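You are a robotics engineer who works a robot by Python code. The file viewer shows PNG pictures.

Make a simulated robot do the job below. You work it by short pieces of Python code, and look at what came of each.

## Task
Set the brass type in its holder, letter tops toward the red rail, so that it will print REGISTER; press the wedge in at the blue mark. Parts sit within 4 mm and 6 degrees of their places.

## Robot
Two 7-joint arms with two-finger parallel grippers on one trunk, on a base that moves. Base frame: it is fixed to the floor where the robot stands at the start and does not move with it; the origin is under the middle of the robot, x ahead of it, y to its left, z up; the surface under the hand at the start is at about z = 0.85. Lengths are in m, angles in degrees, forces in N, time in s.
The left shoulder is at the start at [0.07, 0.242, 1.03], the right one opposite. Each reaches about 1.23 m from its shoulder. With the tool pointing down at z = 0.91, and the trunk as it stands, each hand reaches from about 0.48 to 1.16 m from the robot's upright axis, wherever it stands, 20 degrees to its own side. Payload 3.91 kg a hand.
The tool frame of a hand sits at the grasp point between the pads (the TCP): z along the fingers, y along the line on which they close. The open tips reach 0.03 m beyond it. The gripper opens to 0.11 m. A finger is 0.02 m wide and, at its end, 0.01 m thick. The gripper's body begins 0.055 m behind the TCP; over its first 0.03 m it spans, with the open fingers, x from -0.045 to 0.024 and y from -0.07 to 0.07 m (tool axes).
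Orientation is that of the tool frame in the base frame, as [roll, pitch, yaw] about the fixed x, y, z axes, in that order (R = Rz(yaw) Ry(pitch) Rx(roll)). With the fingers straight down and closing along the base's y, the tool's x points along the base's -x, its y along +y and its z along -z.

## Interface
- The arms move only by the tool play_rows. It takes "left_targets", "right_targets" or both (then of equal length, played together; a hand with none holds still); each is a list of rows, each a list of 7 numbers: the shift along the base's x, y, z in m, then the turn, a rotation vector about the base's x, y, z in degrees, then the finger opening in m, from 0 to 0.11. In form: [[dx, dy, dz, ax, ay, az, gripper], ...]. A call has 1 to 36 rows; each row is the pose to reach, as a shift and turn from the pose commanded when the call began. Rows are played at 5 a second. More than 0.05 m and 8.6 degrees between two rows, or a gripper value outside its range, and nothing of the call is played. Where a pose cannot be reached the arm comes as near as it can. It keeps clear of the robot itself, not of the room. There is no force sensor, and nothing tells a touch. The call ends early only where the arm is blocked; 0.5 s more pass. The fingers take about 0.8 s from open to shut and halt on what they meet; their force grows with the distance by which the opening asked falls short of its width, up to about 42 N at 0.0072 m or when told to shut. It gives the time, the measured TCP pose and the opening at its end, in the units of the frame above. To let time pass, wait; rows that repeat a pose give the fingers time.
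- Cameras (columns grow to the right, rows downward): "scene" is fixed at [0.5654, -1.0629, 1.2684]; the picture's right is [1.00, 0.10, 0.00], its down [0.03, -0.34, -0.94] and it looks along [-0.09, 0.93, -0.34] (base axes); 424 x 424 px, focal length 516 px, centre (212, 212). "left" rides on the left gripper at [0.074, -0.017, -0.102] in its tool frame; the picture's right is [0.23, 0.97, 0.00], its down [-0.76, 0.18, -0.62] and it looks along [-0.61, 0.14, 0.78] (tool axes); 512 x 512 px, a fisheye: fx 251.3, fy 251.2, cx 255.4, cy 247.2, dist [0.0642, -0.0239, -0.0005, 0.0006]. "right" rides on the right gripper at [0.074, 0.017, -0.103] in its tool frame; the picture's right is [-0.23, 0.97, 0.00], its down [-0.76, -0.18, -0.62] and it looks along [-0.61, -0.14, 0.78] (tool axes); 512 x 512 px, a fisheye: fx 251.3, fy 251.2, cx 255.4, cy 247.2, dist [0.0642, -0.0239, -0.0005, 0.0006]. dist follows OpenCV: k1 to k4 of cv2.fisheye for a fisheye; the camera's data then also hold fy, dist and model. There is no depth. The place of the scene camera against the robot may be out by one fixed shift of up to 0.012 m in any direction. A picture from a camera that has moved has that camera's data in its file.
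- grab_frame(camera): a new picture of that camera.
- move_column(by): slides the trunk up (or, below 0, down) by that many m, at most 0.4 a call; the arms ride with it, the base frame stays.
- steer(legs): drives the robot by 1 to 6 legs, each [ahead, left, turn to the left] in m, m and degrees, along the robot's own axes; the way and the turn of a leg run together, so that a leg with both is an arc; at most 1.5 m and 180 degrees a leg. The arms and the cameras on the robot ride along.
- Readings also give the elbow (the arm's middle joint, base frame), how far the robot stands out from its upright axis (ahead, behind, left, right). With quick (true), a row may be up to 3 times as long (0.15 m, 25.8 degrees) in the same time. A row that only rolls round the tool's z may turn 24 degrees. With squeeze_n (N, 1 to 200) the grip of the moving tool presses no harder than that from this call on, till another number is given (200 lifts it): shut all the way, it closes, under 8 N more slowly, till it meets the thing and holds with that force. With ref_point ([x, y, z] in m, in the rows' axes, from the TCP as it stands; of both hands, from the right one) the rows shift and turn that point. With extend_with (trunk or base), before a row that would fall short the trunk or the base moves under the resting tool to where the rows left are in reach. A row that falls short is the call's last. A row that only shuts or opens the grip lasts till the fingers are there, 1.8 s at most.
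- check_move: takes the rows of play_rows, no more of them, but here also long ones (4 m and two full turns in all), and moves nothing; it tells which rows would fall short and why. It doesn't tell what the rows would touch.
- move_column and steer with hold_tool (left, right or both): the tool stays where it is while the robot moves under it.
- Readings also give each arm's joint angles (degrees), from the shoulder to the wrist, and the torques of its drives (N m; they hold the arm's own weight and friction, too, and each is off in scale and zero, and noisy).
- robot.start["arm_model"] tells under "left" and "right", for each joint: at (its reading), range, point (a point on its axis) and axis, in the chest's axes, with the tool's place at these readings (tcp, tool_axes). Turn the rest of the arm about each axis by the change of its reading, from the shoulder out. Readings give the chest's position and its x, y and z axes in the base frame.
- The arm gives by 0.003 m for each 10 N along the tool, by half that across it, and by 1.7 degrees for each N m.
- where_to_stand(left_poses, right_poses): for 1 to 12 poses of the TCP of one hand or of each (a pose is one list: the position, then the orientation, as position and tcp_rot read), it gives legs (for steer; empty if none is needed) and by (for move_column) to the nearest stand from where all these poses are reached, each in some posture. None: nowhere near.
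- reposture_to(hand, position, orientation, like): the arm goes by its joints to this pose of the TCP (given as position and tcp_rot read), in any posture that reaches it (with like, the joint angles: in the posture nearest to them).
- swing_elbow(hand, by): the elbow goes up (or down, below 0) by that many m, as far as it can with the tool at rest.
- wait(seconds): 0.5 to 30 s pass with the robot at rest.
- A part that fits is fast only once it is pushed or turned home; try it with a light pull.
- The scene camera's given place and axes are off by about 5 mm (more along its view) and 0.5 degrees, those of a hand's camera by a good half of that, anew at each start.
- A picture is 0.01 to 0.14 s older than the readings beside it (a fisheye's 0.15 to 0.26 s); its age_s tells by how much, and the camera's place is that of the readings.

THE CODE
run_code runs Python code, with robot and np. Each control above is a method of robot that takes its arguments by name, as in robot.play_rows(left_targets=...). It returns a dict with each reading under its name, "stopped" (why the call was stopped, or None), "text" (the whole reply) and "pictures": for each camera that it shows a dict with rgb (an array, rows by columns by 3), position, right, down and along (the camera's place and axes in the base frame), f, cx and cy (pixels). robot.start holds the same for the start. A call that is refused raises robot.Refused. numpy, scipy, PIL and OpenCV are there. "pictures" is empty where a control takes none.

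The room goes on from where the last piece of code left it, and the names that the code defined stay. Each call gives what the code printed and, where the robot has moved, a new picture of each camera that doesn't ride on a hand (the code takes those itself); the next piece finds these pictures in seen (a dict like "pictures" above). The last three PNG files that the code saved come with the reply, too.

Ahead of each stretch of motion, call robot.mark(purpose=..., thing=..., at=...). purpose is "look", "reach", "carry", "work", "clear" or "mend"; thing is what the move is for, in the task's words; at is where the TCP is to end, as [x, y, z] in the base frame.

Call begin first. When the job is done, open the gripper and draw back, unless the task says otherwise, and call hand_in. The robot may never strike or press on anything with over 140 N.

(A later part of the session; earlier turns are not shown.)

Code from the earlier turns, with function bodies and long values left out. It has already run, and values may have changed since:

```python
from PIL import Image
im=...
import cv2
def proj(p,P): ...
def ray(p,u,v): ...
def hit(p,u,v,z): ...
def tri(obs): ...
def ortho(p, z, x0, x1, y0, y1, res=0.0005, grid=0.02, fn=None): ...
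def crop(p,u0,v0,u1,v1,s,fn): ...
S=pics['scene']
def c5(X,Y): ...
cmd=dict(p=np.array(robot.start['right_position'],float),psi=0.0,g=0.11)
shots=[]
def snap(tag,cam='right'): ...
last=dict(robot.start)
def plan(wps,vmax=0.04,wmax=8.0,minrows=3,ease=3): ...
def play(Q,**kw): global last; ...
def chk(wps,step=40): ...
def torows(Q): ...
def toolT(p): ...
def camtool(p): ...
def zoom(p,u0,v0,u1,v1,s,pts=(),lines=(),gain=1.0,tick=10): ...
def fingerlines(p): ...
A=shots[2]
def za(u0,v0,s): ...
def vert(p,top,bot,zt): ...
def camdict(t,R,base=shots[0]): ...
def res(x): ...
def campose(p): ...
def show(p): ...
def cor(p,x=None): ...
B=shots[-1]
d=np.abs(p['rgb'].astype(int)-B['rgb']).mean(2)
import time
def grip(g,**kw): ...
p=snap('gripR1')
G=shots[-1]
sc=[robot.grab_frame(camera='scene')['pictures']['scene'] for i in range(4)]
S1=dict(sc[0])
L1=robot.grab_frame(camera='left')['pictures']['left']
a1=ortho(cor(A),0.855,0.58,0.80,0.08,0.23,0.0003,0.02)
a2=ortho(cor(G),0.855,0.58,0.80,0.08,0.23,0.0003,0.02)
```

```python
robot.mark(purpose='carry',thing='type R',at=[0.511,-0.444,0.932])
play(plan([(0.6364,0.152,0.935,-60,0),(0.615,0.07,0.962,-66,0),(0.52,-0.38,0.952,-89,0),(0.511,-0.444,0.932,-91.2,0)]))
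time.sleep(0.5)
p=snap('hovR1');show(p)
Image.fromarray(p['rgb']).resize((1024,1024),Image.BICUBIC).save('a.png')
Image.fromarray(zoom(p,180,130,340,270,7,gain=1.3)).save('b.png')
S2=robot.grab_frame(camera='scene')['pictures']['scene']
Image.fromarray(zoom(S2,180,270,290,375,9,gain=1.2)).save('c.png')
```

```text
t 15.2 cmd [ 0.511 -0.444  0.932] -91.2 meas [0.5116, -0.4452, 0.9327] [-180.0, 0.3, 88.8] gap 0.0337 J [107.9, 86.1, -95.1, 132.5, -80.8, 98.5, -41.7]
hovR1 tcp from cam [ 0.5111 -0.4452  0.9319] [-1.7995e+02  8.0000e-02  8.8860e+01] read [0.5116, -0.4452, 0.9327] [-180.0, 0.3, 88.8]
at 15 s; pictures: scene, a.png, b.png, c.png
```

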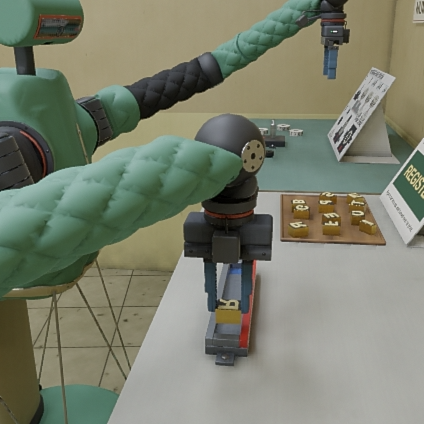

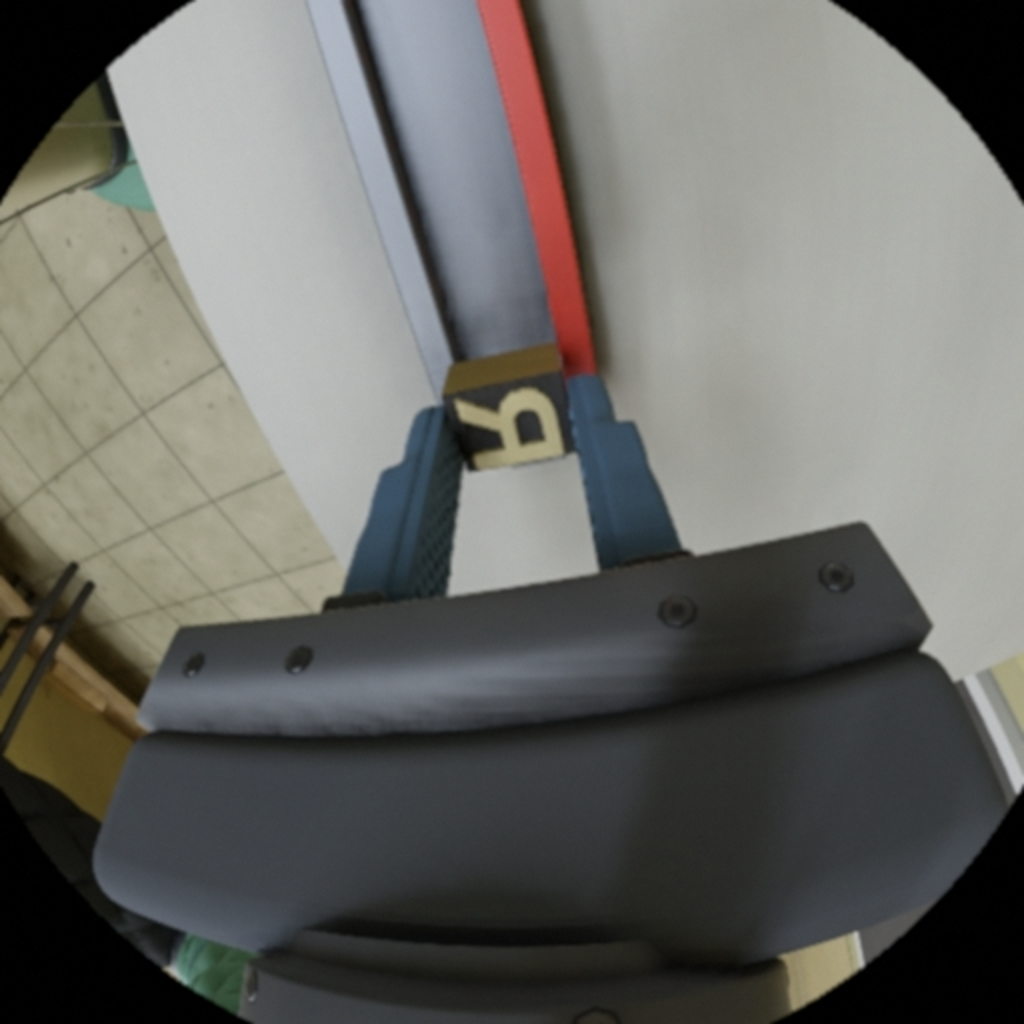

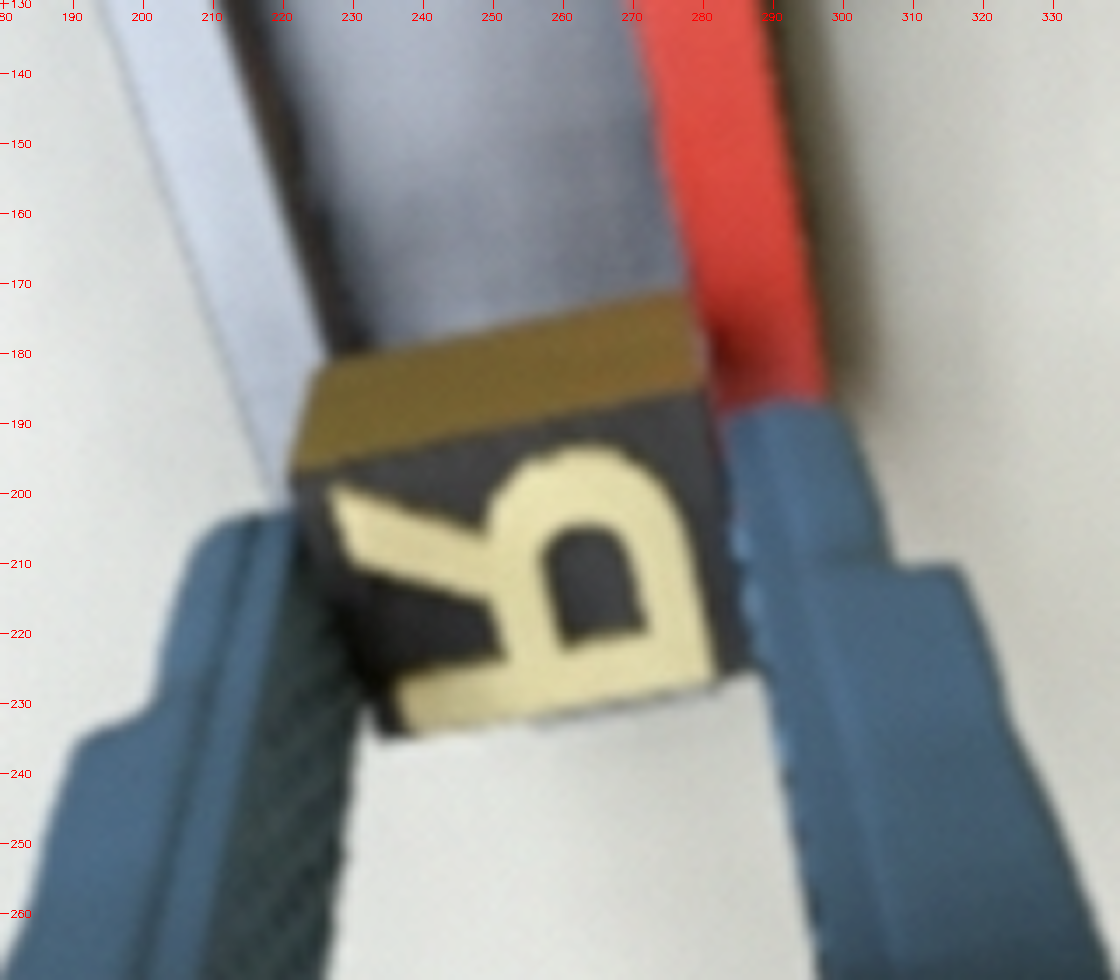

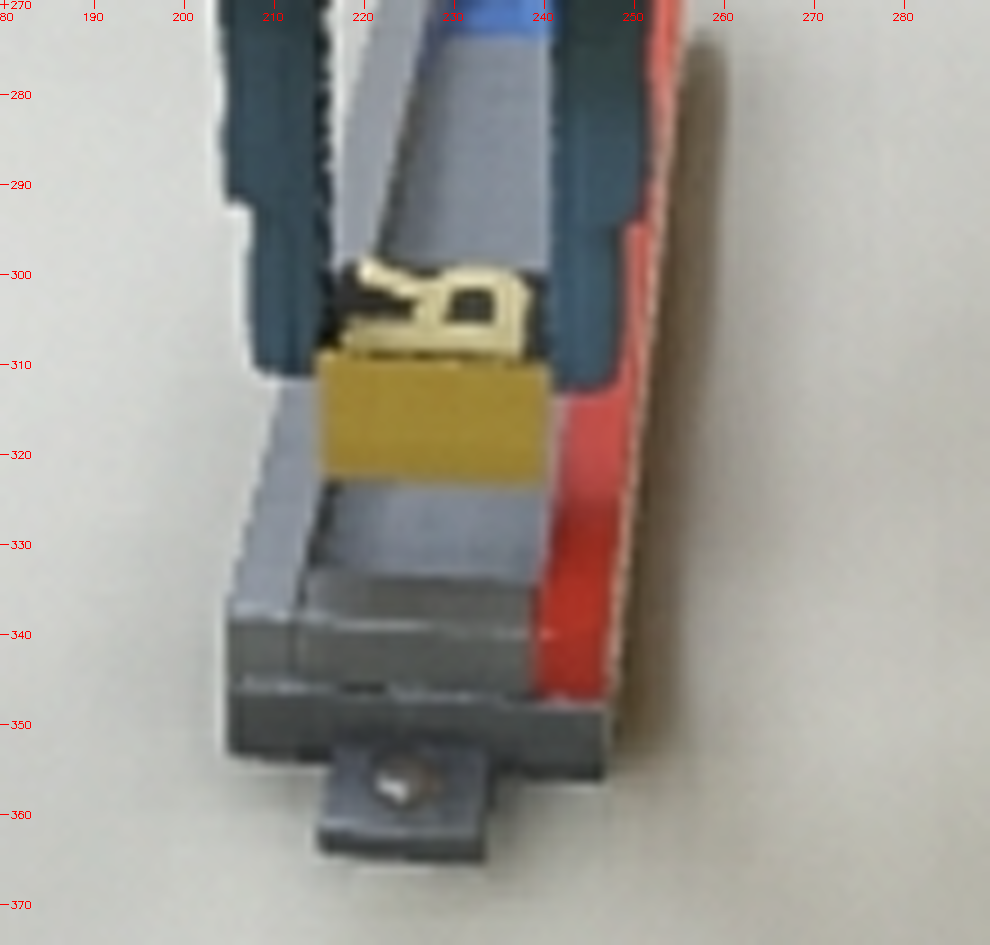

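```python
from scipy.ndimage import map_coordinates, gaussian_filter
def avgshot(tag,n=4,cam='right'):
    p=snap(tag,cam)
    p['rgb']=np.mean([p['rgb']]+[robot.grab_frame(camera=cam)['pictures'][cam]['rgb'] for i in range(n-1)],0).round().astype(np.uint8)
    return p
Hv=avgshot('hovR1b')
def tortho(p,zt,x0,x1,y0,y1,res=0.0001,gain=1.2,step=0.005):
    # ortho view in the tool frame at tool depth zt; up = tool +x, right = tool +y
    q=cor(p);xs=np.arange(x1,x0,-res);ys=np.arange(y0,y1,res)
    Y,X=np.meshgrid(ys,xs);P=np.stack([X,Y,np.full_like(X,zt)],-1)@q['R'].T+q['t']
    uv=proj(q,P).astype(np.float32)
    im=cv2.remap(np.clip(p['rgb']*gain,0,255).astype(np.uint8),uv[...,0],uv[...,1],cv2.INTER_CUBIC)
    raw=im.copy()
    for x in np.arange(np.ceil(x0/step)*step,x1,step):
        r=int(round((x1-x)/res));cv2.line(im,(0,r),(8,r),(0,255,0),1);cv2.putText(im,f'{x*1000:.0f}',(10,r+4),0,0.4,(0,200,0),1)
    for y in np.arange(np.ceil(y0/step)*step,y1,step):
        c=int(round((y-y0)/res));cv2.line(im,(c,0),(c,8),(0,255,0),1);cv2.putText(im,f'{y*1000:.0f}',(c-10,20),0,0.4,(0,200,0),1)
    return im,raw,xs,ys
import matplotlib;matplotlib.use('Agg');import matplotlib.pyplot as plt
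im,raw,xs,ys=tortho(Hv,0.932-0.874,-0.01,0.11,-0.04,0.04,0.0001,1.0)
Image.fromarray(im).save('a.png')
fig,ax=plt.subplots(4,1,figsize=(13,11))
for k,(xa,xb) in enumerate([(0.015,0.03),(0.05,0.07),(0.09,0.11)]):
    m=(xs>xa)&(xs<xb)
    for c,col in enumerate('rgb'): ax[k].plot(ys*1000,raw[m][:,:,c].mean(0),col)
im2,raw2,xs2,ys2=tortho(Hv,0.0245,-0.02,0.035,-0.04,0.04,0.0001,1.0)
m=(xs2>0.0165)&(xs2<0.018)
for c,col in enumerate('rgb'): ax[3].plot(ys2*1000,raw2[m][:,:,c].mean(0),col)
for a_ in ax: a_.set_xticks(np.arange(-40,41,2));a_.grid()
plt.tight_layout();plt.savefig('b.png',dpi=100);plt.close()
Image.fromarray(np.clip(im2*1.4,0,255).astype(np.uint8)).save('c.png')
s9=za(180,270,9)
print(vert(S2,s9(227,612),s9(227,753),0.874),vert(S2,s9(227,686),s9(227,753),0.862),vert(S2,s9(320,352),s9(320,478),0.9075))
```

```text
Traceback (most recent call last):
  File "code18", line 20, in <module>
    import matplotlib;matplotlib.use('Agg');import matplotlib.pyplot as plt
    ^^^^^^^^^^^^^^^^^
ModuleNotFoundError: No module named 'matplotlib'
at 15 s; pictures: none, as the robot has not moved
```

```python
def prof(ys,v,H=220):
    W=int(len(ys)*1.5);im=np.full((H,W,3),255,np.uint8)
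    for y in np.arange(np.ceil(ys[0]*500)*2,ys[-1]*1000,2):
        c=int((y/1000-ys[0])/(ys[-1]-ys[0])*(W-1));cv2.line(im,(c,0),(c,H),(220,220,220),1);cv2.putText(im,f'{y:.0f}',(c-10,H-4),0,0.33,(0,0,0),1)
    for c,col in enumerate([(255,0,0),(0,160,0),(0,0,255)]):
        pts=np.c_[np.linspace(0,W-1,len(ys)),H-15-v[:,c]/255*(H-20)].astype(np.int32);cv2.polylines(im,[pts],False,col,1)
    return im
im,raw,xs,ys=tortho(Hv,0.932-0.874,-0.01,0.11,-0.04,0.04,0.0001,1.0)
Image.fromarray(im).save('a.png')
ims=[prof(ys,raw[(xs>xa)&(xs<xb)].mean(0)) for xa,xb in [(0.02,0.03),(0.05,0.07),(0.09,0.11)]]
im2,raw2,xs2,ys2=tortho(Hv,0.0245,-0.02,0.035,-0.04,0.04,0.0001,1.0)
ims.append(prof(ys2,raw2[(xs2>0.0165)&(xs2<0.018)].mean(0)))
Image.fromarray(np.vstack(ims)).save('b.png')
Image.fromarray(np.clip(im2*1.4,0,255).astype(np.uint8)).save('c.png')
s9=za(180,270,9)
print(vert(S2,s9(227,612),s9(227,753),0.874),vert(S2,s9(227,686),s9(227,753),0.862),vert(S2,s9(320,352),s9(320,478),0.9075))
```

```text
(np.float64(0.0248), np.float64(0.1)) (np.float64(0.0119), np.float64(0.06)) (np.float64(0.0218), np.float64(0.02))
at 15 s; pictures: a.png, b.png, c.png
```

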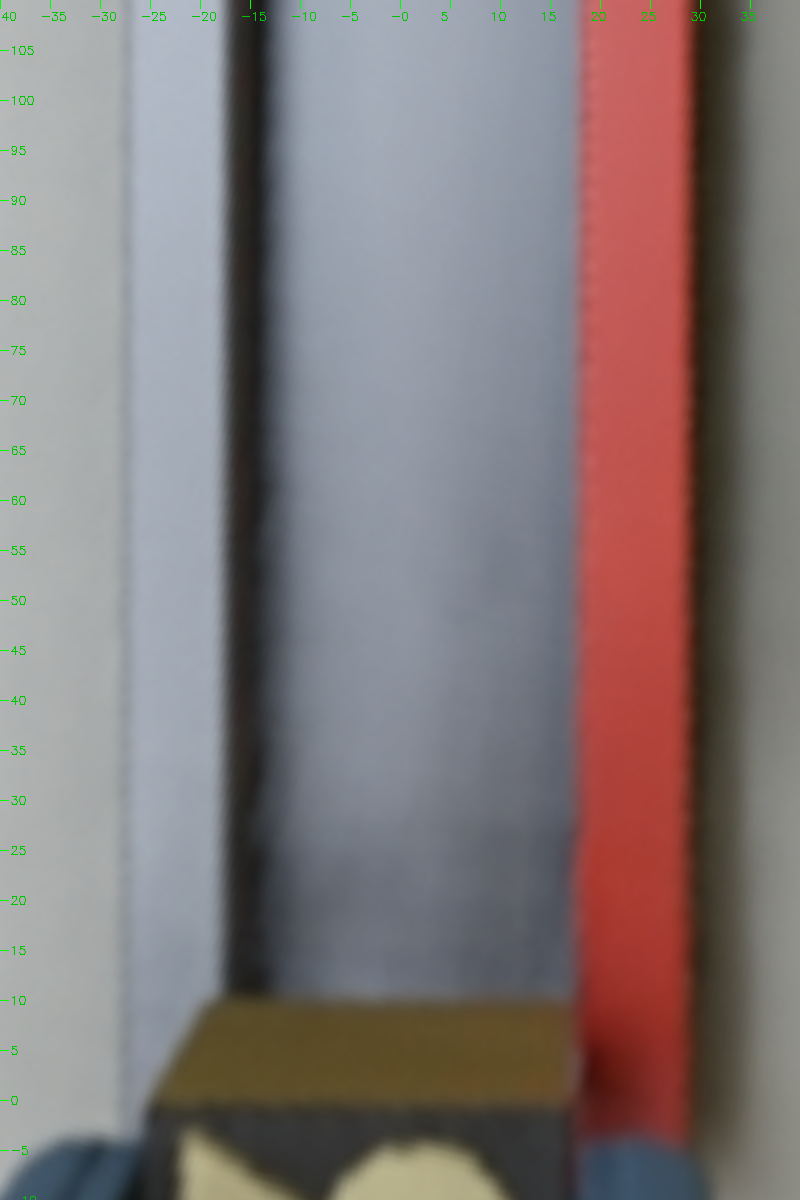

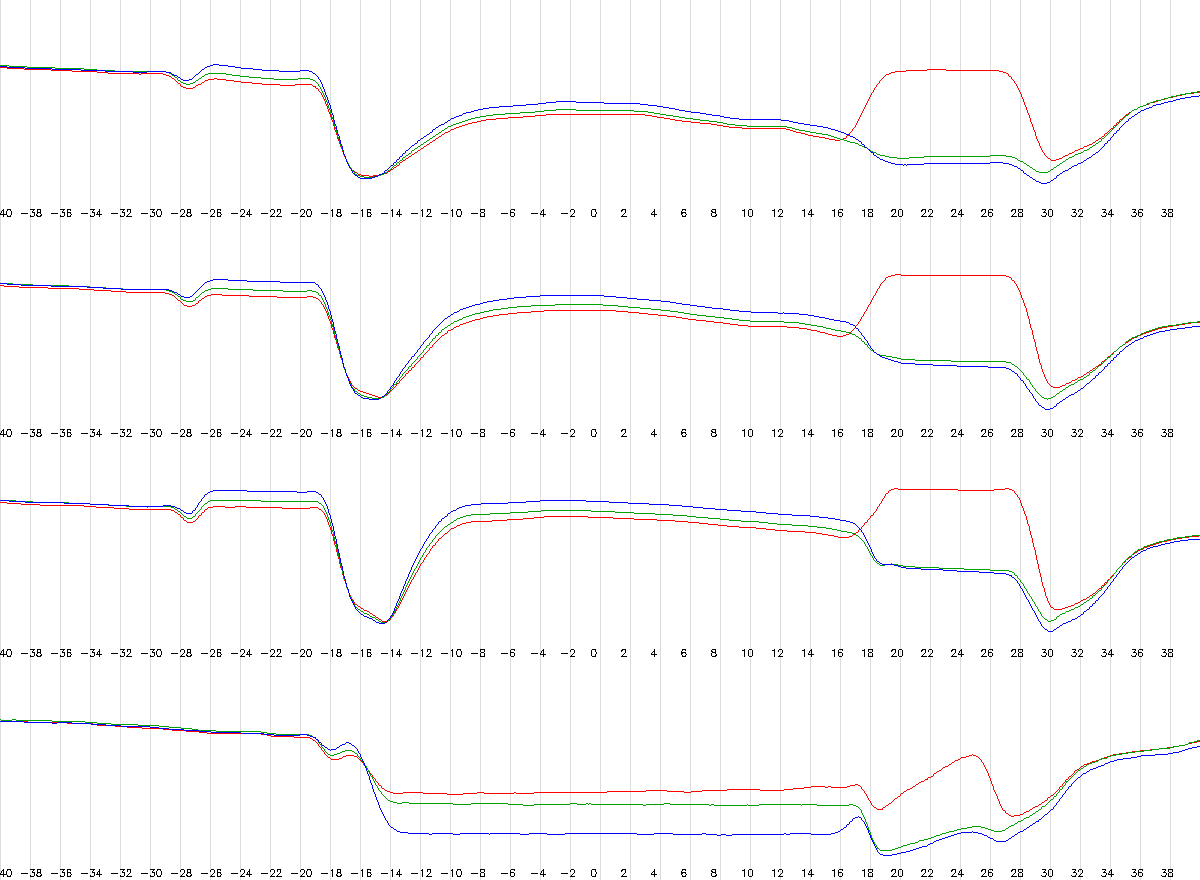

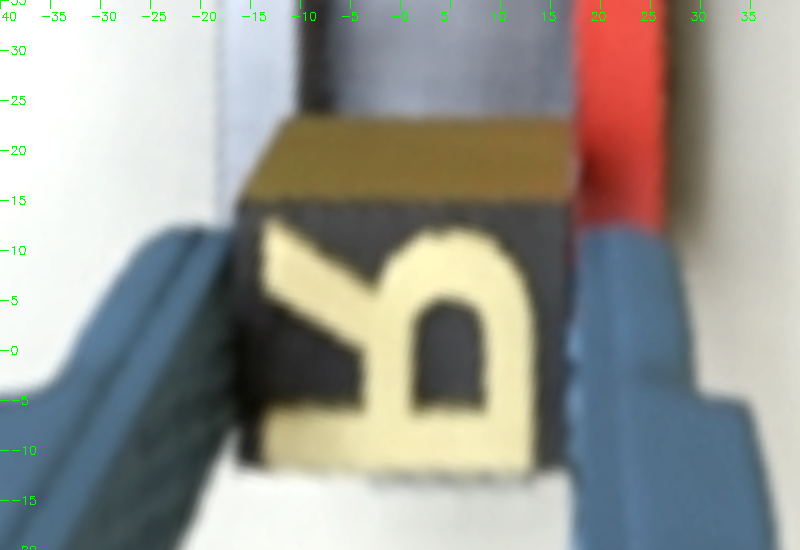

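```python
play(plan([(0.5105,-0.444,0.9215,-91.3,0)],vmax=0.006))
time.sleep(0.3)
Hv2=avgshot('mouthR1');show(Hv2)
def edges(p,zt,xa,xb):
    im,raw,xs,ys=tortho(p,zt,xa,xb,-0.035,0.035,0.0001,1.0)
    v=gaussian_filter(raw.mean(0),(2,0));g=np.gradient(v,axis=0)
    red=g[:,0]-g[:,1:].mean(1);lum=g.mean(1)
    def pk(sig,a,b):
        m=np.where((ys>a)&(ys<b))[0];i=m[sig[m].argmax()];w=np.arange(i-7,i+8);s=np.clip(sig[w]-0.4*sig[i],0,None)
        return float((ys[w]*s).sum()/s.sum())
    if v[(ys>0.02)&(ys<0.026),0].mean()-v[(ys>0.02)&(ys<0.026),1].mean()>30:
        return pk(-lum,-0.023,-0.013),pk(red,0.012,0.023)
    return pk(-red,-0.023,-0.012),pk(lum,0.013,0.023)
for p_ in (Hv,Hv2):
    zt=p_['cmd']['p'][2]-0.874
    print([np.round(np.array(edges(p_,zt,a_,a_+0.01))*1000,2) for a_ in (0.02,0.04,0.07,0.09)])
Image.fromarray(tortho(Hv2,0.9215-0.874,-0.03,0.05,-0.04,0.04,0.0001,1.2)[0]).save('a.png')
S2=robot.grab_frame(camera='scene')['pictures']['scene']
Image.fromarray(zoom(S2,190,290,270,365,11,gain=1.2)).save('c.png')
```

```text
t 16.2 cmd [ 0.5105 -0.444   0.9215] -91.3 meas [0.5113, -0.4447, 0.9244] [-180.0, 0.2, 88.8] gap 0.0337 J [107.0, 86.3, -95.4, 132.8, -81.7, 97.6, -41.8]
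mouthR1 tcp from cam [ 0.5117 -0.4443  0.9244] [-1.7991e+02  4.0000e-02  8.8780e+01] read [0.5113, -0.4447, 0.9244] [-180.0, 0.2, 88.8]
[array([-17.68,  17.62]), array([-17.58,  17.8 ]), array([-17.5,  17.9]), array([-17.48,  17.99])]
[array([-17.81,  17.11]), array([-17.8,  17.2]), array([-17.68,  17.29]), array([-17.6 ,  17.38])]
at 16 s; pictures: scene, a.png, c.png
```

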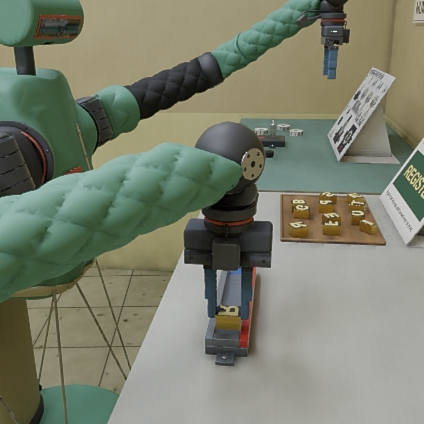

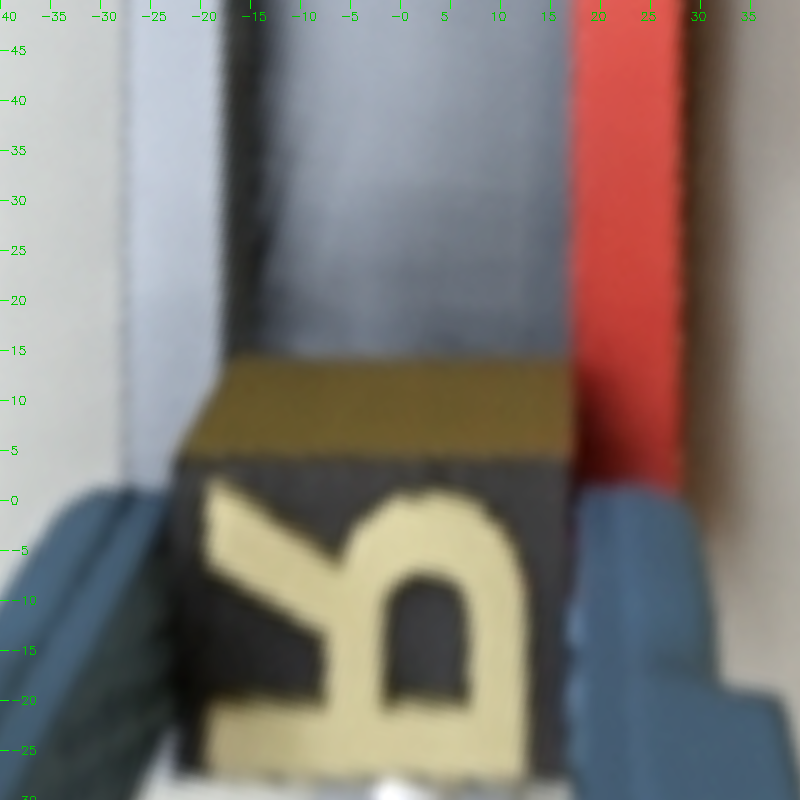

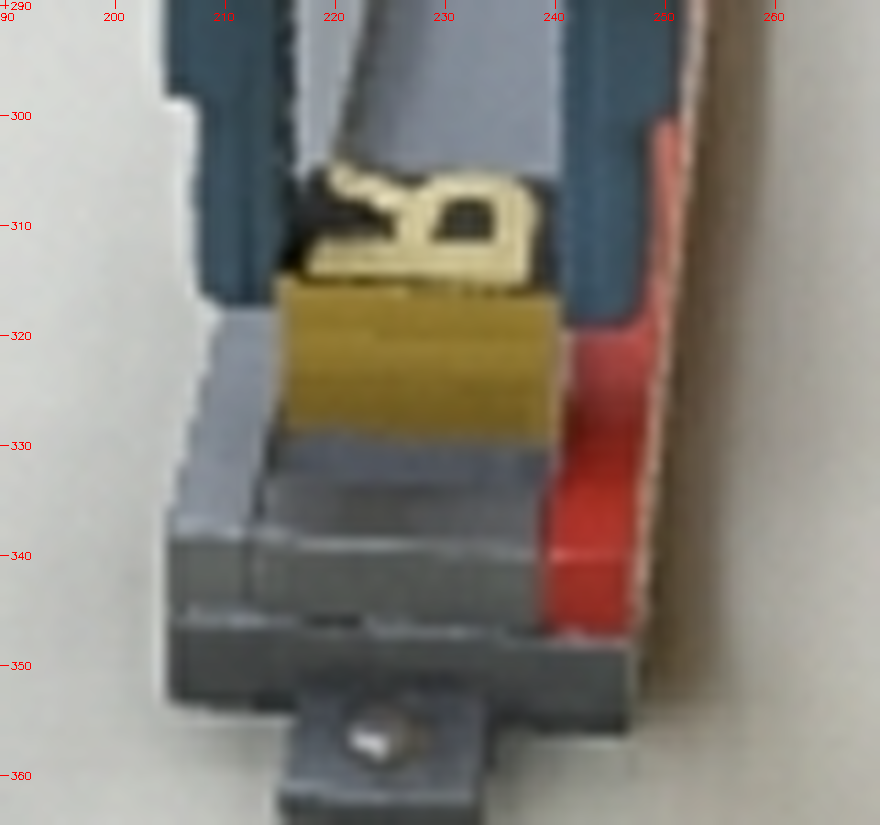

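```python
print(last['right_joint torques'])
play([[0.5096,-0.444,0.9205,-91.3,0],[0.5092,-0.444,0.9185,-91.3,0],[0.5092,-0.444,0.9165,-91.3,0]])
print(last['right_joint torques'])
time.sleep(0.3)
Hv3=avgshot('mouthR1b');show(Hv3)
zt=0.0445
print([np.round(np.array(edges(Hv3,zt,a_,a_+0.01))*1000,2) for a_ in (0.022,0.04,0.07,0.09)])
Image.fromarray(tortho(Hv3,zt,-0.03,0.05,-0.04,0.04,0.0001,1.2)[0]).save('a.png')
S2=robot.grab_frame(camera='scene')['pictures']['scene']
Image.fromarray(zoom(S2,190,290,270,365,11,gain=1.2)).save('c.png')
```

```text
[17.2, -9.93, 15.75, -2.42, -0.22, 0.27, 0.49]
t 17.0 cmd [ 0.5092 -0.444   0.9165] -91.3 meas [0.51, -0.4436, 0.9206] [179.9, 0.1, 88.7] gap 0.0337 J [106.7, 86.6, -95.5, 133.2, -82.1, 97.1, -41.6]
[13.9, -9.37, 12.9, -1.02, 0.56, 0.57, 0.55]
mouthR1b tcp from cam [ 0.5096 -0.4446  0.9187] [1.7984e+02 6.0000e-02 8.8810e+01] read [0.51, -0.4436, 0.9206] [179.9, 0.1, 88.7]
[array([-16.58,  18.9 ]), array([-16.49,  18.89]), array([-16.47,  18.98]), array([-16.38,  19.07])]
at 17 s; pictures: scene, a.png, c.png
```

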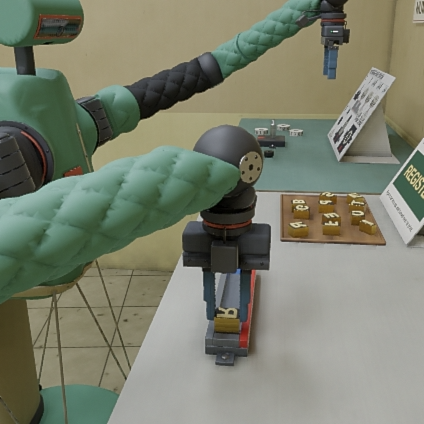

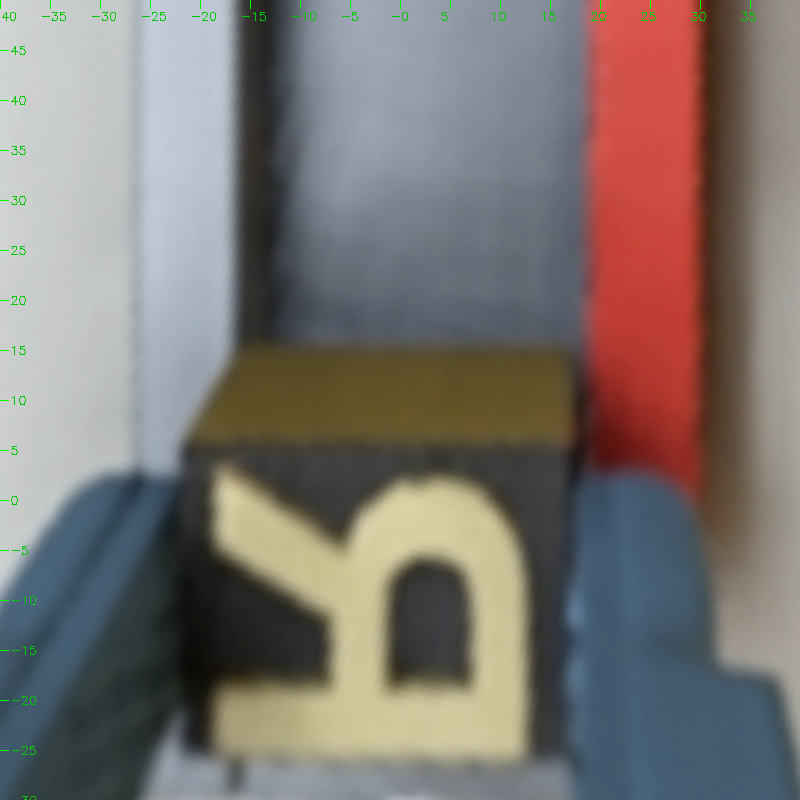

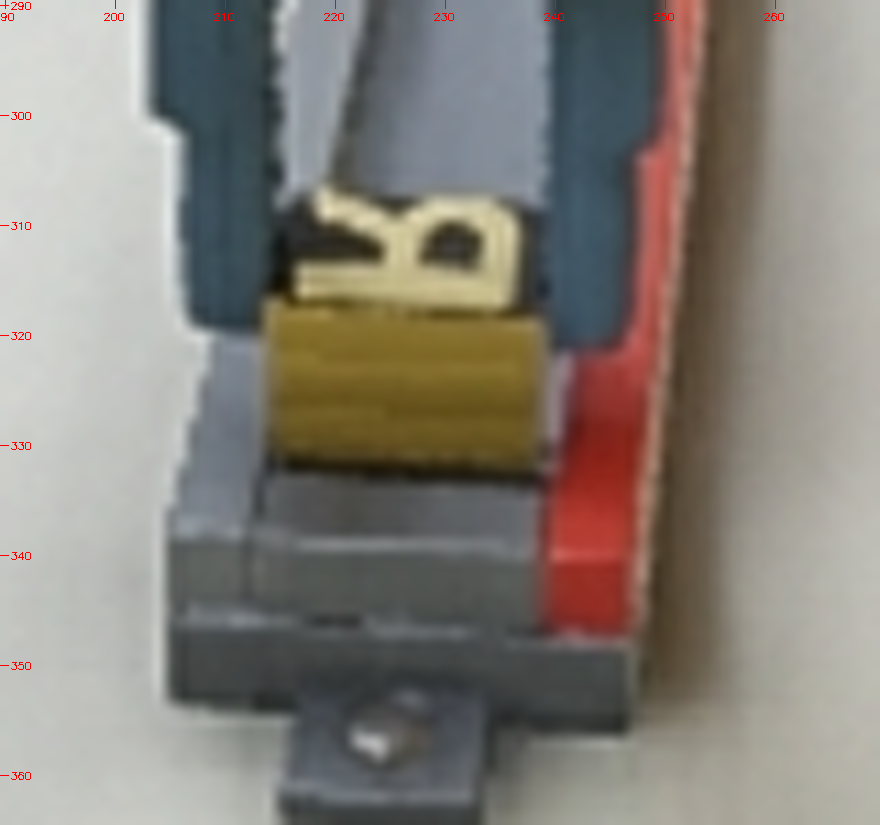

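```python
def tq(): print('torques',last['right_joint torques'])
play([[0.5098,-0.444,0.9172,-91.3,0],[0.5102,-0.444,0.9170,-91.3,0],[0.5102,-0.444,0.9155,-91.3,0]]);tq()
time.sleep(0.3)
Hv4=avgshot('mouthR1c');show(Hv4)
zt=0.042
print([np.round(np.array(edges(Hv4,zt,a_,a_+0.01))*1000,2) for a_ in (0.022,0.04,0.07,0.09)])
Image.fromarray(tortho(Hv4,zt,-0.035,0.045,-0.04,0.04,0.0001,1.2)[0]).save('a.png')
S2=robot.grab_frame(camera='scene')['pictures']['scene']
Image.fromarray(zoom(S2,190,290,270,365,11,gain=1.2)).save('c.png')
```

```text
t 17.9 cmd [ 0.5102 -0.444   0.9155] -91.3 meas [0.5093, -0.4436, 0.9162] [179.8, 0.1, 88.7] gap 0.0337 J [106.4, 86.5, -95.6, 133.3, -82.5, 96.8, -41.5]
torques [18.44, -8.38, 15.76, -2.38, 0.51, 0.72, 0.52]
mouthR1c tcp from cam [ 0.5109 -0.4434  0.9151] [1.798e+02 9.000e-02 8.873e+01] read [0.5093, -0.4436, 0.9162] [179.8, 0.1, 88.7]
[array([-17.23,  18.19]), array([-17.3 ,  18.19]), array([-17.19,  18.27]), array([-17.2 ,  18.29])]
at 18 s; pictures: scene, a.png, c.png
```

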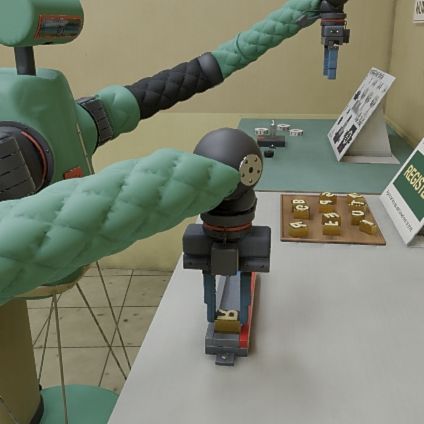

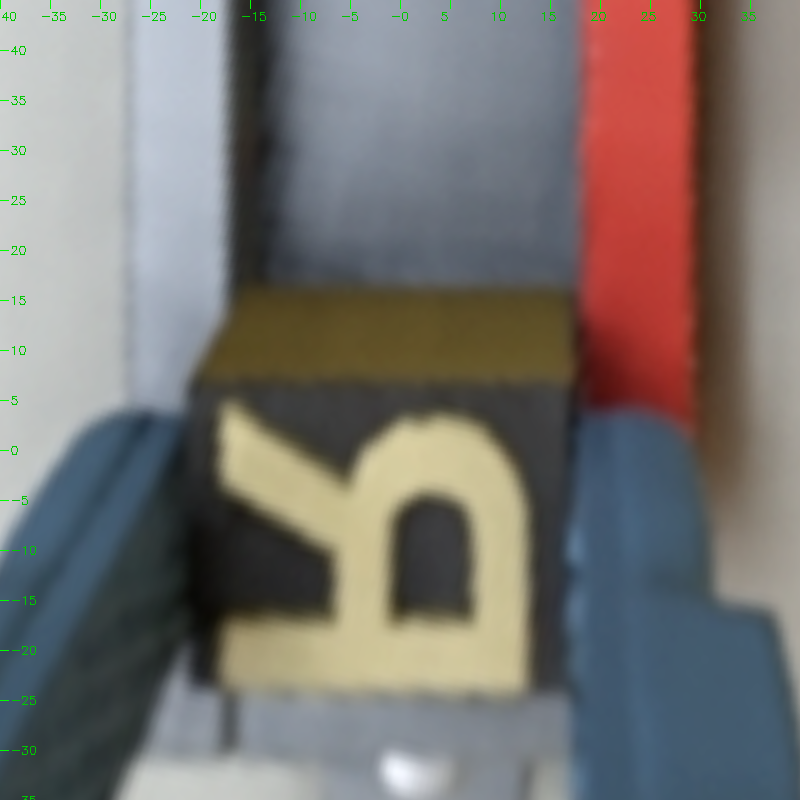

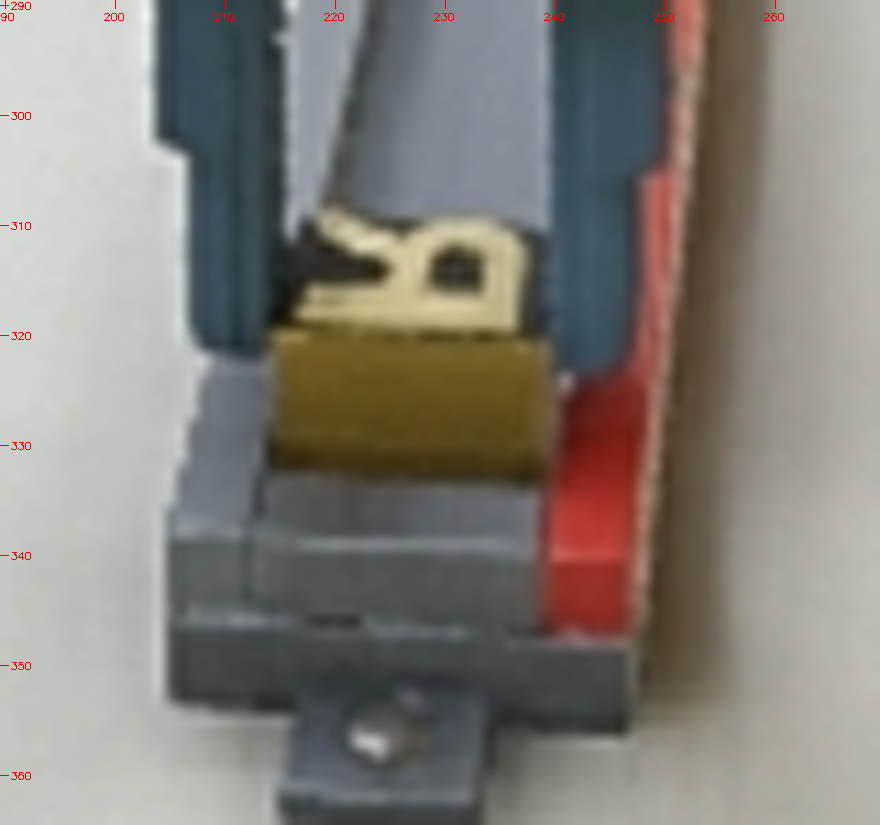

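```python
play([[0.5102,-0.4445,0.9125,-91.3,0],[0.5101,-0.4465,0.9095,-91.3,0],[0.5101,-0.4485,0.9085,-91.3,0],[0.5101,-0.4496,0.9080,-91.3,0],[0.5101,-0.4496,0.9065,-91.3,0]]);tq()
time.sleep(0.3)
Hv5=avgshot('seatR1');show(Hv5)
zt=0.034
print([np.round(np.array(edges(Hv5,zt,a_,a_+0.01))*1000,2) for a_ in (0.025,0.04,0.07,0.09)])
Image.fromarray(tortho(Hv5,zt,-0.04,0.04,-0.04,0.04,0.0001,1.2)[0]).save('a.png')
S2=robot.grab_frame(camera='scene')['pictures']['scene']
Image.fromarray(zoom(S2,190,290,270,365,11,gain=1.2)).save('c.png')
```

```text
t 19.1 cmd [ 0.5101 -0.4496  0.9065] -91.3 meas [0.5097, -0.448, 0.909] [180.0, 0.0, 88.7] gap 0.0337 J [105.6, 87.1, -95.8, 133.0, -83.1, 96.3, -42.4]
torques [15.84, -7.8, 13.75, -2.59, 0.08, 0.66, 0.4]
seatR1 tcp from cam [ 0.5105 -0.4483  0.9074] [-1.800e+02 -4.000e-02  8.874e+01] read [0.5097, -0.448, 0.909] [180.0, 0.0, 88.7]
[array([-17.31,  18.18]), array([-17.29,  18.19]), array([-17.2 ,  18.22]), array([-17.18,  18.29])]
at 19 s; pictures: scene, a.png, c.png
```

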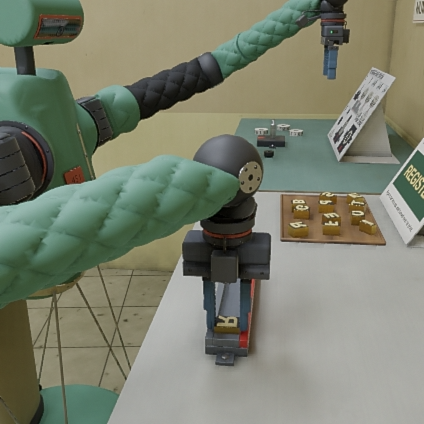

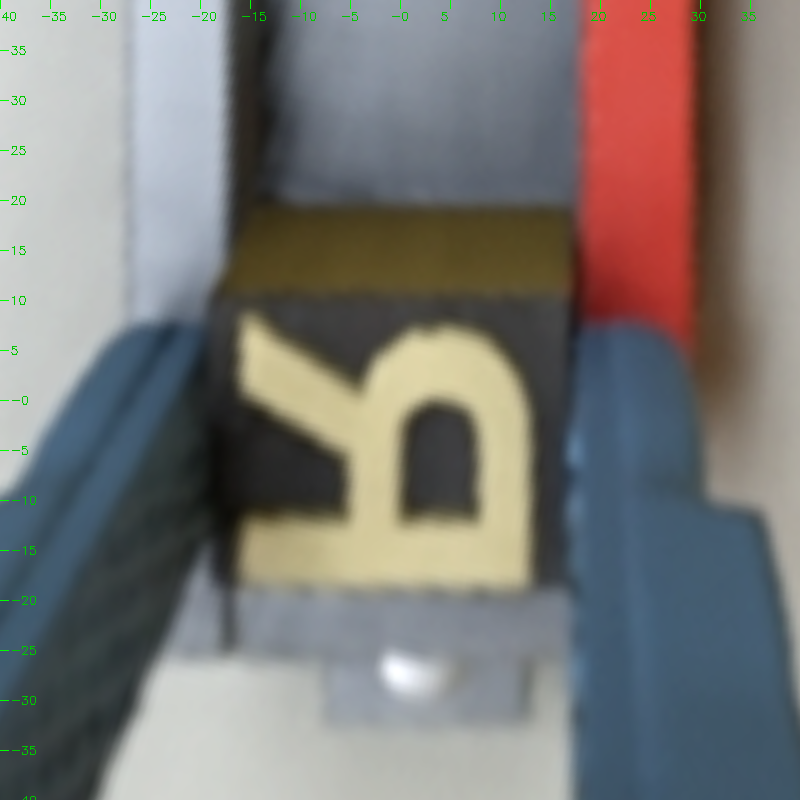

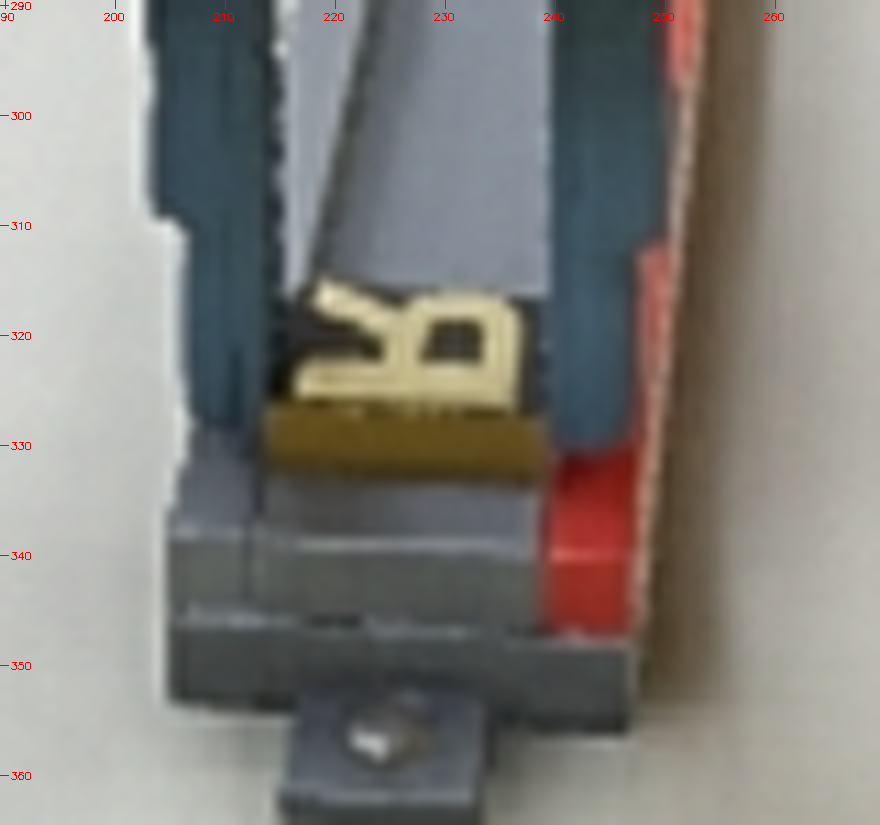

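```python
def leave(g=0.048,thing=''):
    robot.mark(purpose='clear',thing=thing,at=[*map(float,cmd['p'][:2]),0.935])
    grip(g)
def view(p,ztop=0.8742,fn='a.png',w=0.05,gain=1.3):
    q=cor(p);zt=p['cmd']['p'][2]+0.0005-ztop
    Image.fromarray(tortho(p,zt,-w,w,-w,w,0.0001,gain)[0]).save(fn);return zt
leave(thing='type R')
robot.mark(purpose='reach',thing='type E',at=[0.7005,0.0155,0.93])
x,y,z=cmd['p']
play(plan([(x,y,0.932,-91.3,.048),(x+0.02,y+0.06,0.96,-110,.048),(0.69,-0.01,0.955,-240,.048),(0.7005,0.0155,0.93,-248,.048)]));tq()
time.sleep(0.4)
p=avgshot('preE1');show(p);print(view(p))
Image.fromarray(p['rgb']).resize((1024,1024),Image.BICUBIC).save('b.png')
```

```text
t 20.1 cmd [ 0.5101 -0.4496  0.9065] -91.3 meas [0.5102, -0.4491, 0.9072] [-179.9, 0.0, 88.7] gap 0.0474 J [105.4, 87.1, -96.0, 133.0, -83.2, 96.2, -42.5]
t 25.8 cmd [0.7005 0.0155 0.93  ] -248.0 meas [0.6986, 0.0151, 0.9309] [-179.9, -0.3, -67.8] gap 0.0474 J [109.8, 27.6, -102.8, 107.5, -75.0, 81.6, 144.7]
torques [45.47, 0.66, 17.93, -4.84, -0.08, 0.08, 0.47]
preE1 tcp from cam [0.6986 0.0155 0.9315] [-179.83   -0.23  -67.82] read [0.6986, 0.0151, 0.9309] [-179.9, -0.3, -67.8]
0.05630000000000002
at 26 s; pictures: scene, a.png, b.png
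```

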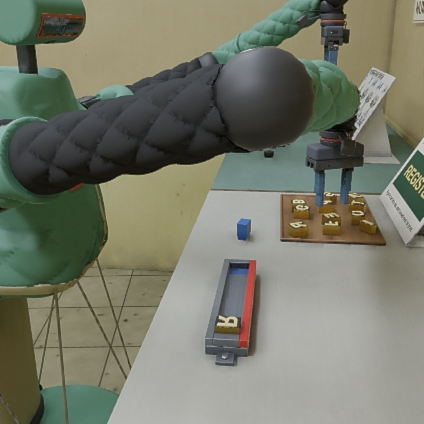

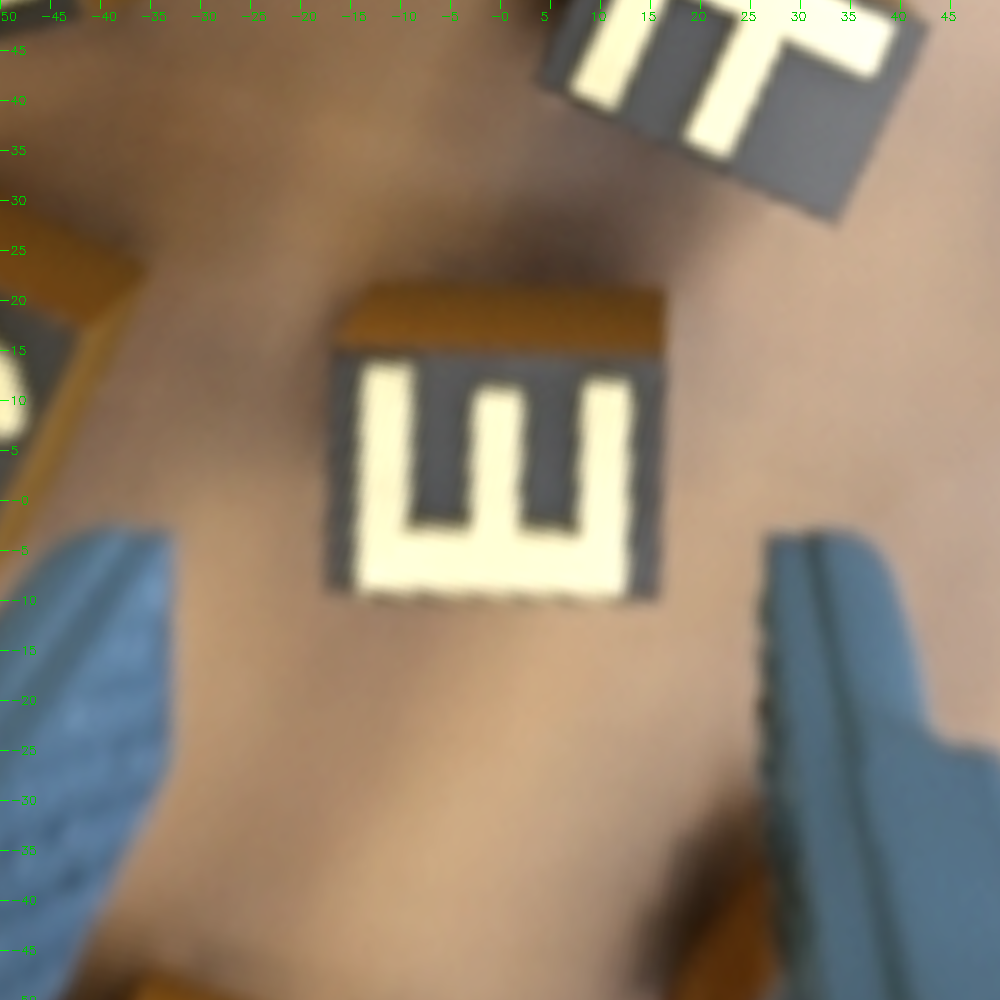

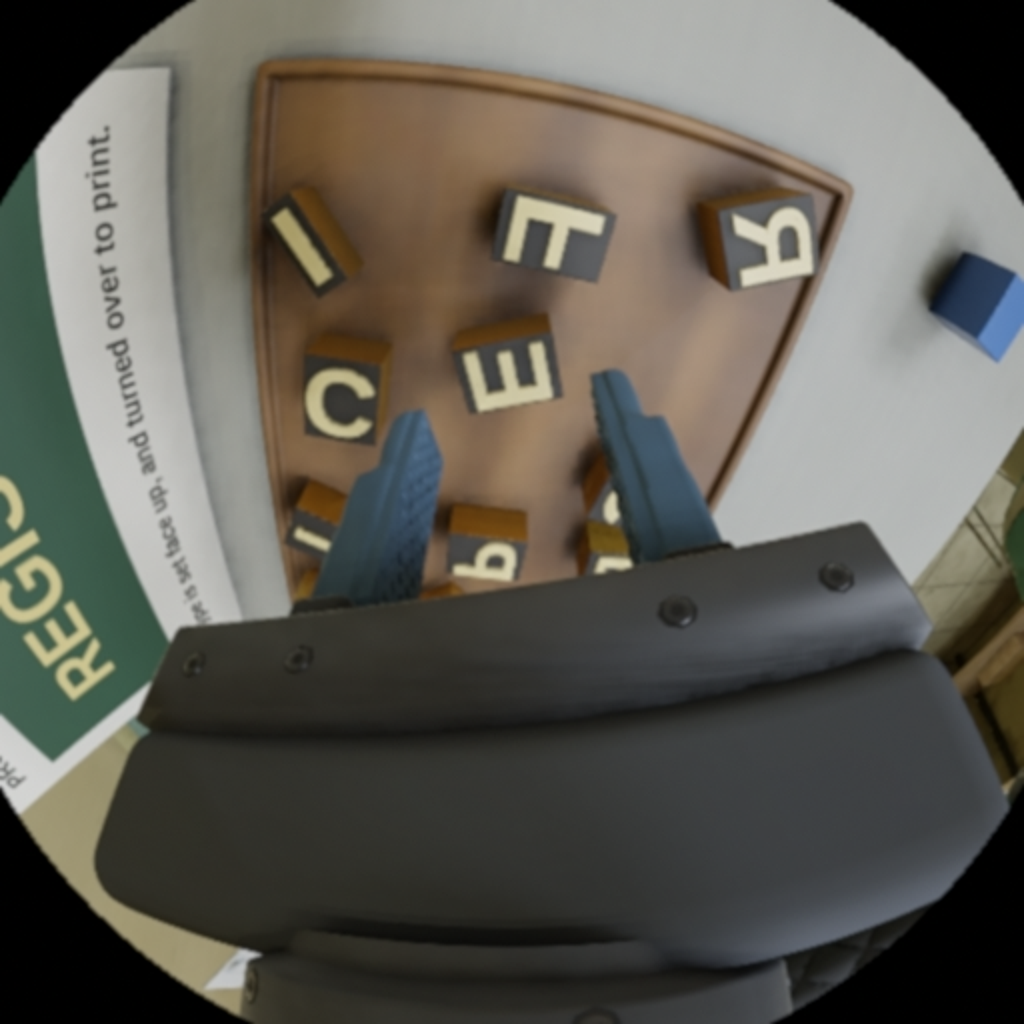

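```python
def tshift(dx,dy,psi=None):
    a=np.radians(cmd['psi'] if psi is None else psi)
    return cmd['p'][:2]+dx*np.array([-np.cos(a),-np.sin(a)])+dy*np.array([-np.sin(a),np.cos(a)])
def pick(name,cx,cy,dpsi,z=0.896,sq=25):
    xy=tshift(cx,cy-0.00045);psi=cmd['psi']+dpsi
    robot.mark(purpose='reach',thing=name,at=[*map(float,xy),z])
    play(plan([(*xy,z+0.012,psi,cmd['g']),(*xy,z,psi,cmd['g'])],vmax=0.012))
    grip(0.0,squeeze_n=sq);time.sleep(0.3)
    p=avgshot('grip '+name);show(p)
    Image.fromarray(tortho(p,0.023,-0.03,0.035,-0.04,0.04,0.0001,1.5)[0]).save('a.png')
    return p
p=pick('type E',0.00245,-0.00045,-1.2)
```

```text
t 27.4 cmd [0.7023 0.0136 0.896 ] -249.2 meas [0.7005, 0.0145, 0.8966] [-179.9, 0.2, -69.1] gap 0.0474 J [108.2, 27.5, -104.6, 107.8, -76.8, 79.1, 146.1]
t 28.8 cmd [0.7023 0.0136 0.896 ] -249.2 meas [0.7009, 0.014, 0.8966] [179.9, 0.2, -69.0] gap 0.0334 J [108.2, 27.5, -104.7, 107.7, -76.7, 79.3, 145.9]
grip type E tcp from cam [0.7014 0.0142 0.8953] [-179.99    0.19  -68.97] read [0.7009, 0.014, 0.8966] [179.9, 0.2, -69.0]
at 29 s; pictures: scene, a.png
```

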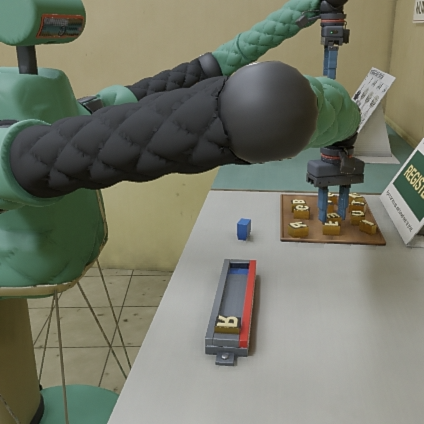

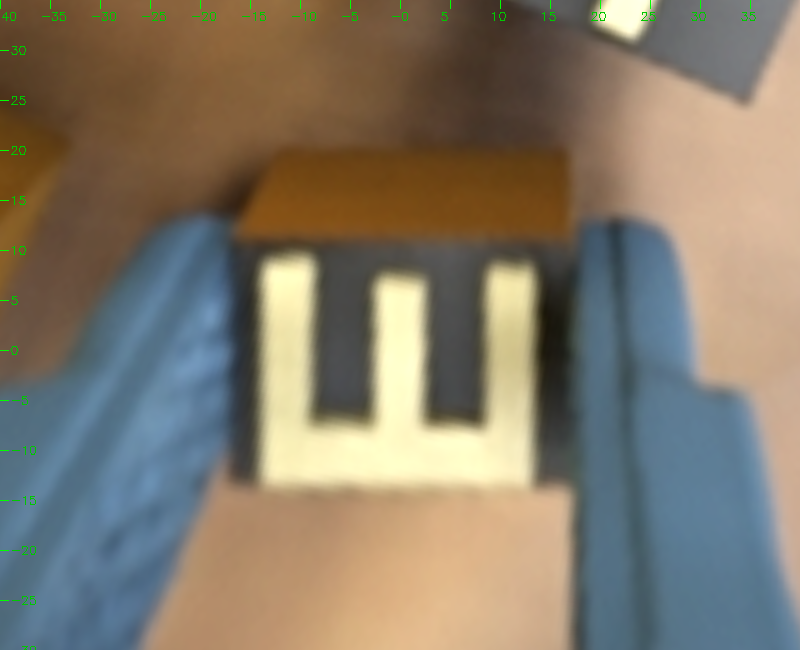

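```python
def chx(y): return 0.5102+0.0225*(y+0.448)
def carry(name,yt,zh=0.923):
    x,y,z=cmd['p'];ps=cmd['psi'];xt=chx(yt);d=-91.3-ps
    robot.mark(purpose='carry',thing=name,at=[xt,yt,zh-0.016])
    Q=plan([(x,y,0.934,ps,0),(x+(xt-x)*.12,y+(yt-y)*.12,0.958,ps+d*.14,0),(x+(xt-x)*.93,y+(yt-y)*.92,0.956,ps+d*.95,0),(xt,yt,0.938,-91.3,0)],ease=2.5)
    Q=np.vstack([Q,[[xt,yt,zh+0.008,-91.3,0],[xt,yt,zh+0.003,-91.3,0],[xt,yt,zh,-91.3,0]]])
    play(Q);tq();time.sleep(0.4)
    return look(name+' hover',zh+0.0008-0.874)
def look(tag,zt,x0=-0.06,x1=0.04):
    p=avgshot(tag);show(p)
    E=np.array([edges(p,zt,a_,a_+0.01) for a_ in (0.025,0.04,0.06,0.08)])*1000
    print('rail edges',np.round(E,2).tolist(),'width',np.round((E[:,1]-E[:,0]).mean(),2),'-> zt true',round((0.0997+zt)*35.45/(E[:,1]-E[:,0]).mean()-0.0997,4))
    Image.fromarray(np.hstack([tortho(p,zt,x0,x1,-0.03,0.03,0.0001,1.3)[0],tortho(p,zt-0.0095,x0,x1,-0.03,0.03,0.0001,1.3)[0]])).save('a.png')
    S2=robot.grab_frame(camera='scene')['pictures']['scene']
    u,v=proj(S2,[cmd['p'][0]+0.015,cmd['p'][1],0.88]).astype(int)
    Image.fromarray(zoom(S2,u-40,v-35,u+40,v+40,10,gain=1.2)).save('c.png')
    return p
p=carry('type E',-0.4151)
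```

```text
t 34.9 cmd [ 0.5109 -0.4151  0.923 ] -91.3 meas [0.5093, -0.4145, 0.9237] [-180.0, 0.0, 88.7] gap 0.0334 J [104.8, 83.7, -93.4, 134.3, -81.2, 96.7, -37.5]
torques [17.87, -7.11, 15.92, -3.15, 0.06, 0.33, 0.56]
type E hover tcp from cam [ 0.5112 -0.4152  0.9229] [-1.7999e+02 -2.0000e-02  8.8560e+01] read [0.5093, -0.4145, 0.9237] [-180.0, 0.0, 88.7]
rail edges [[-17.69, 18.11], [-17.69, 18.11], [-17.68, 18.11], [-17.7, 18.12]] width 35.8 -> zt true 0.0483
at 35 s; pictures: scene, a.png, c.png
```

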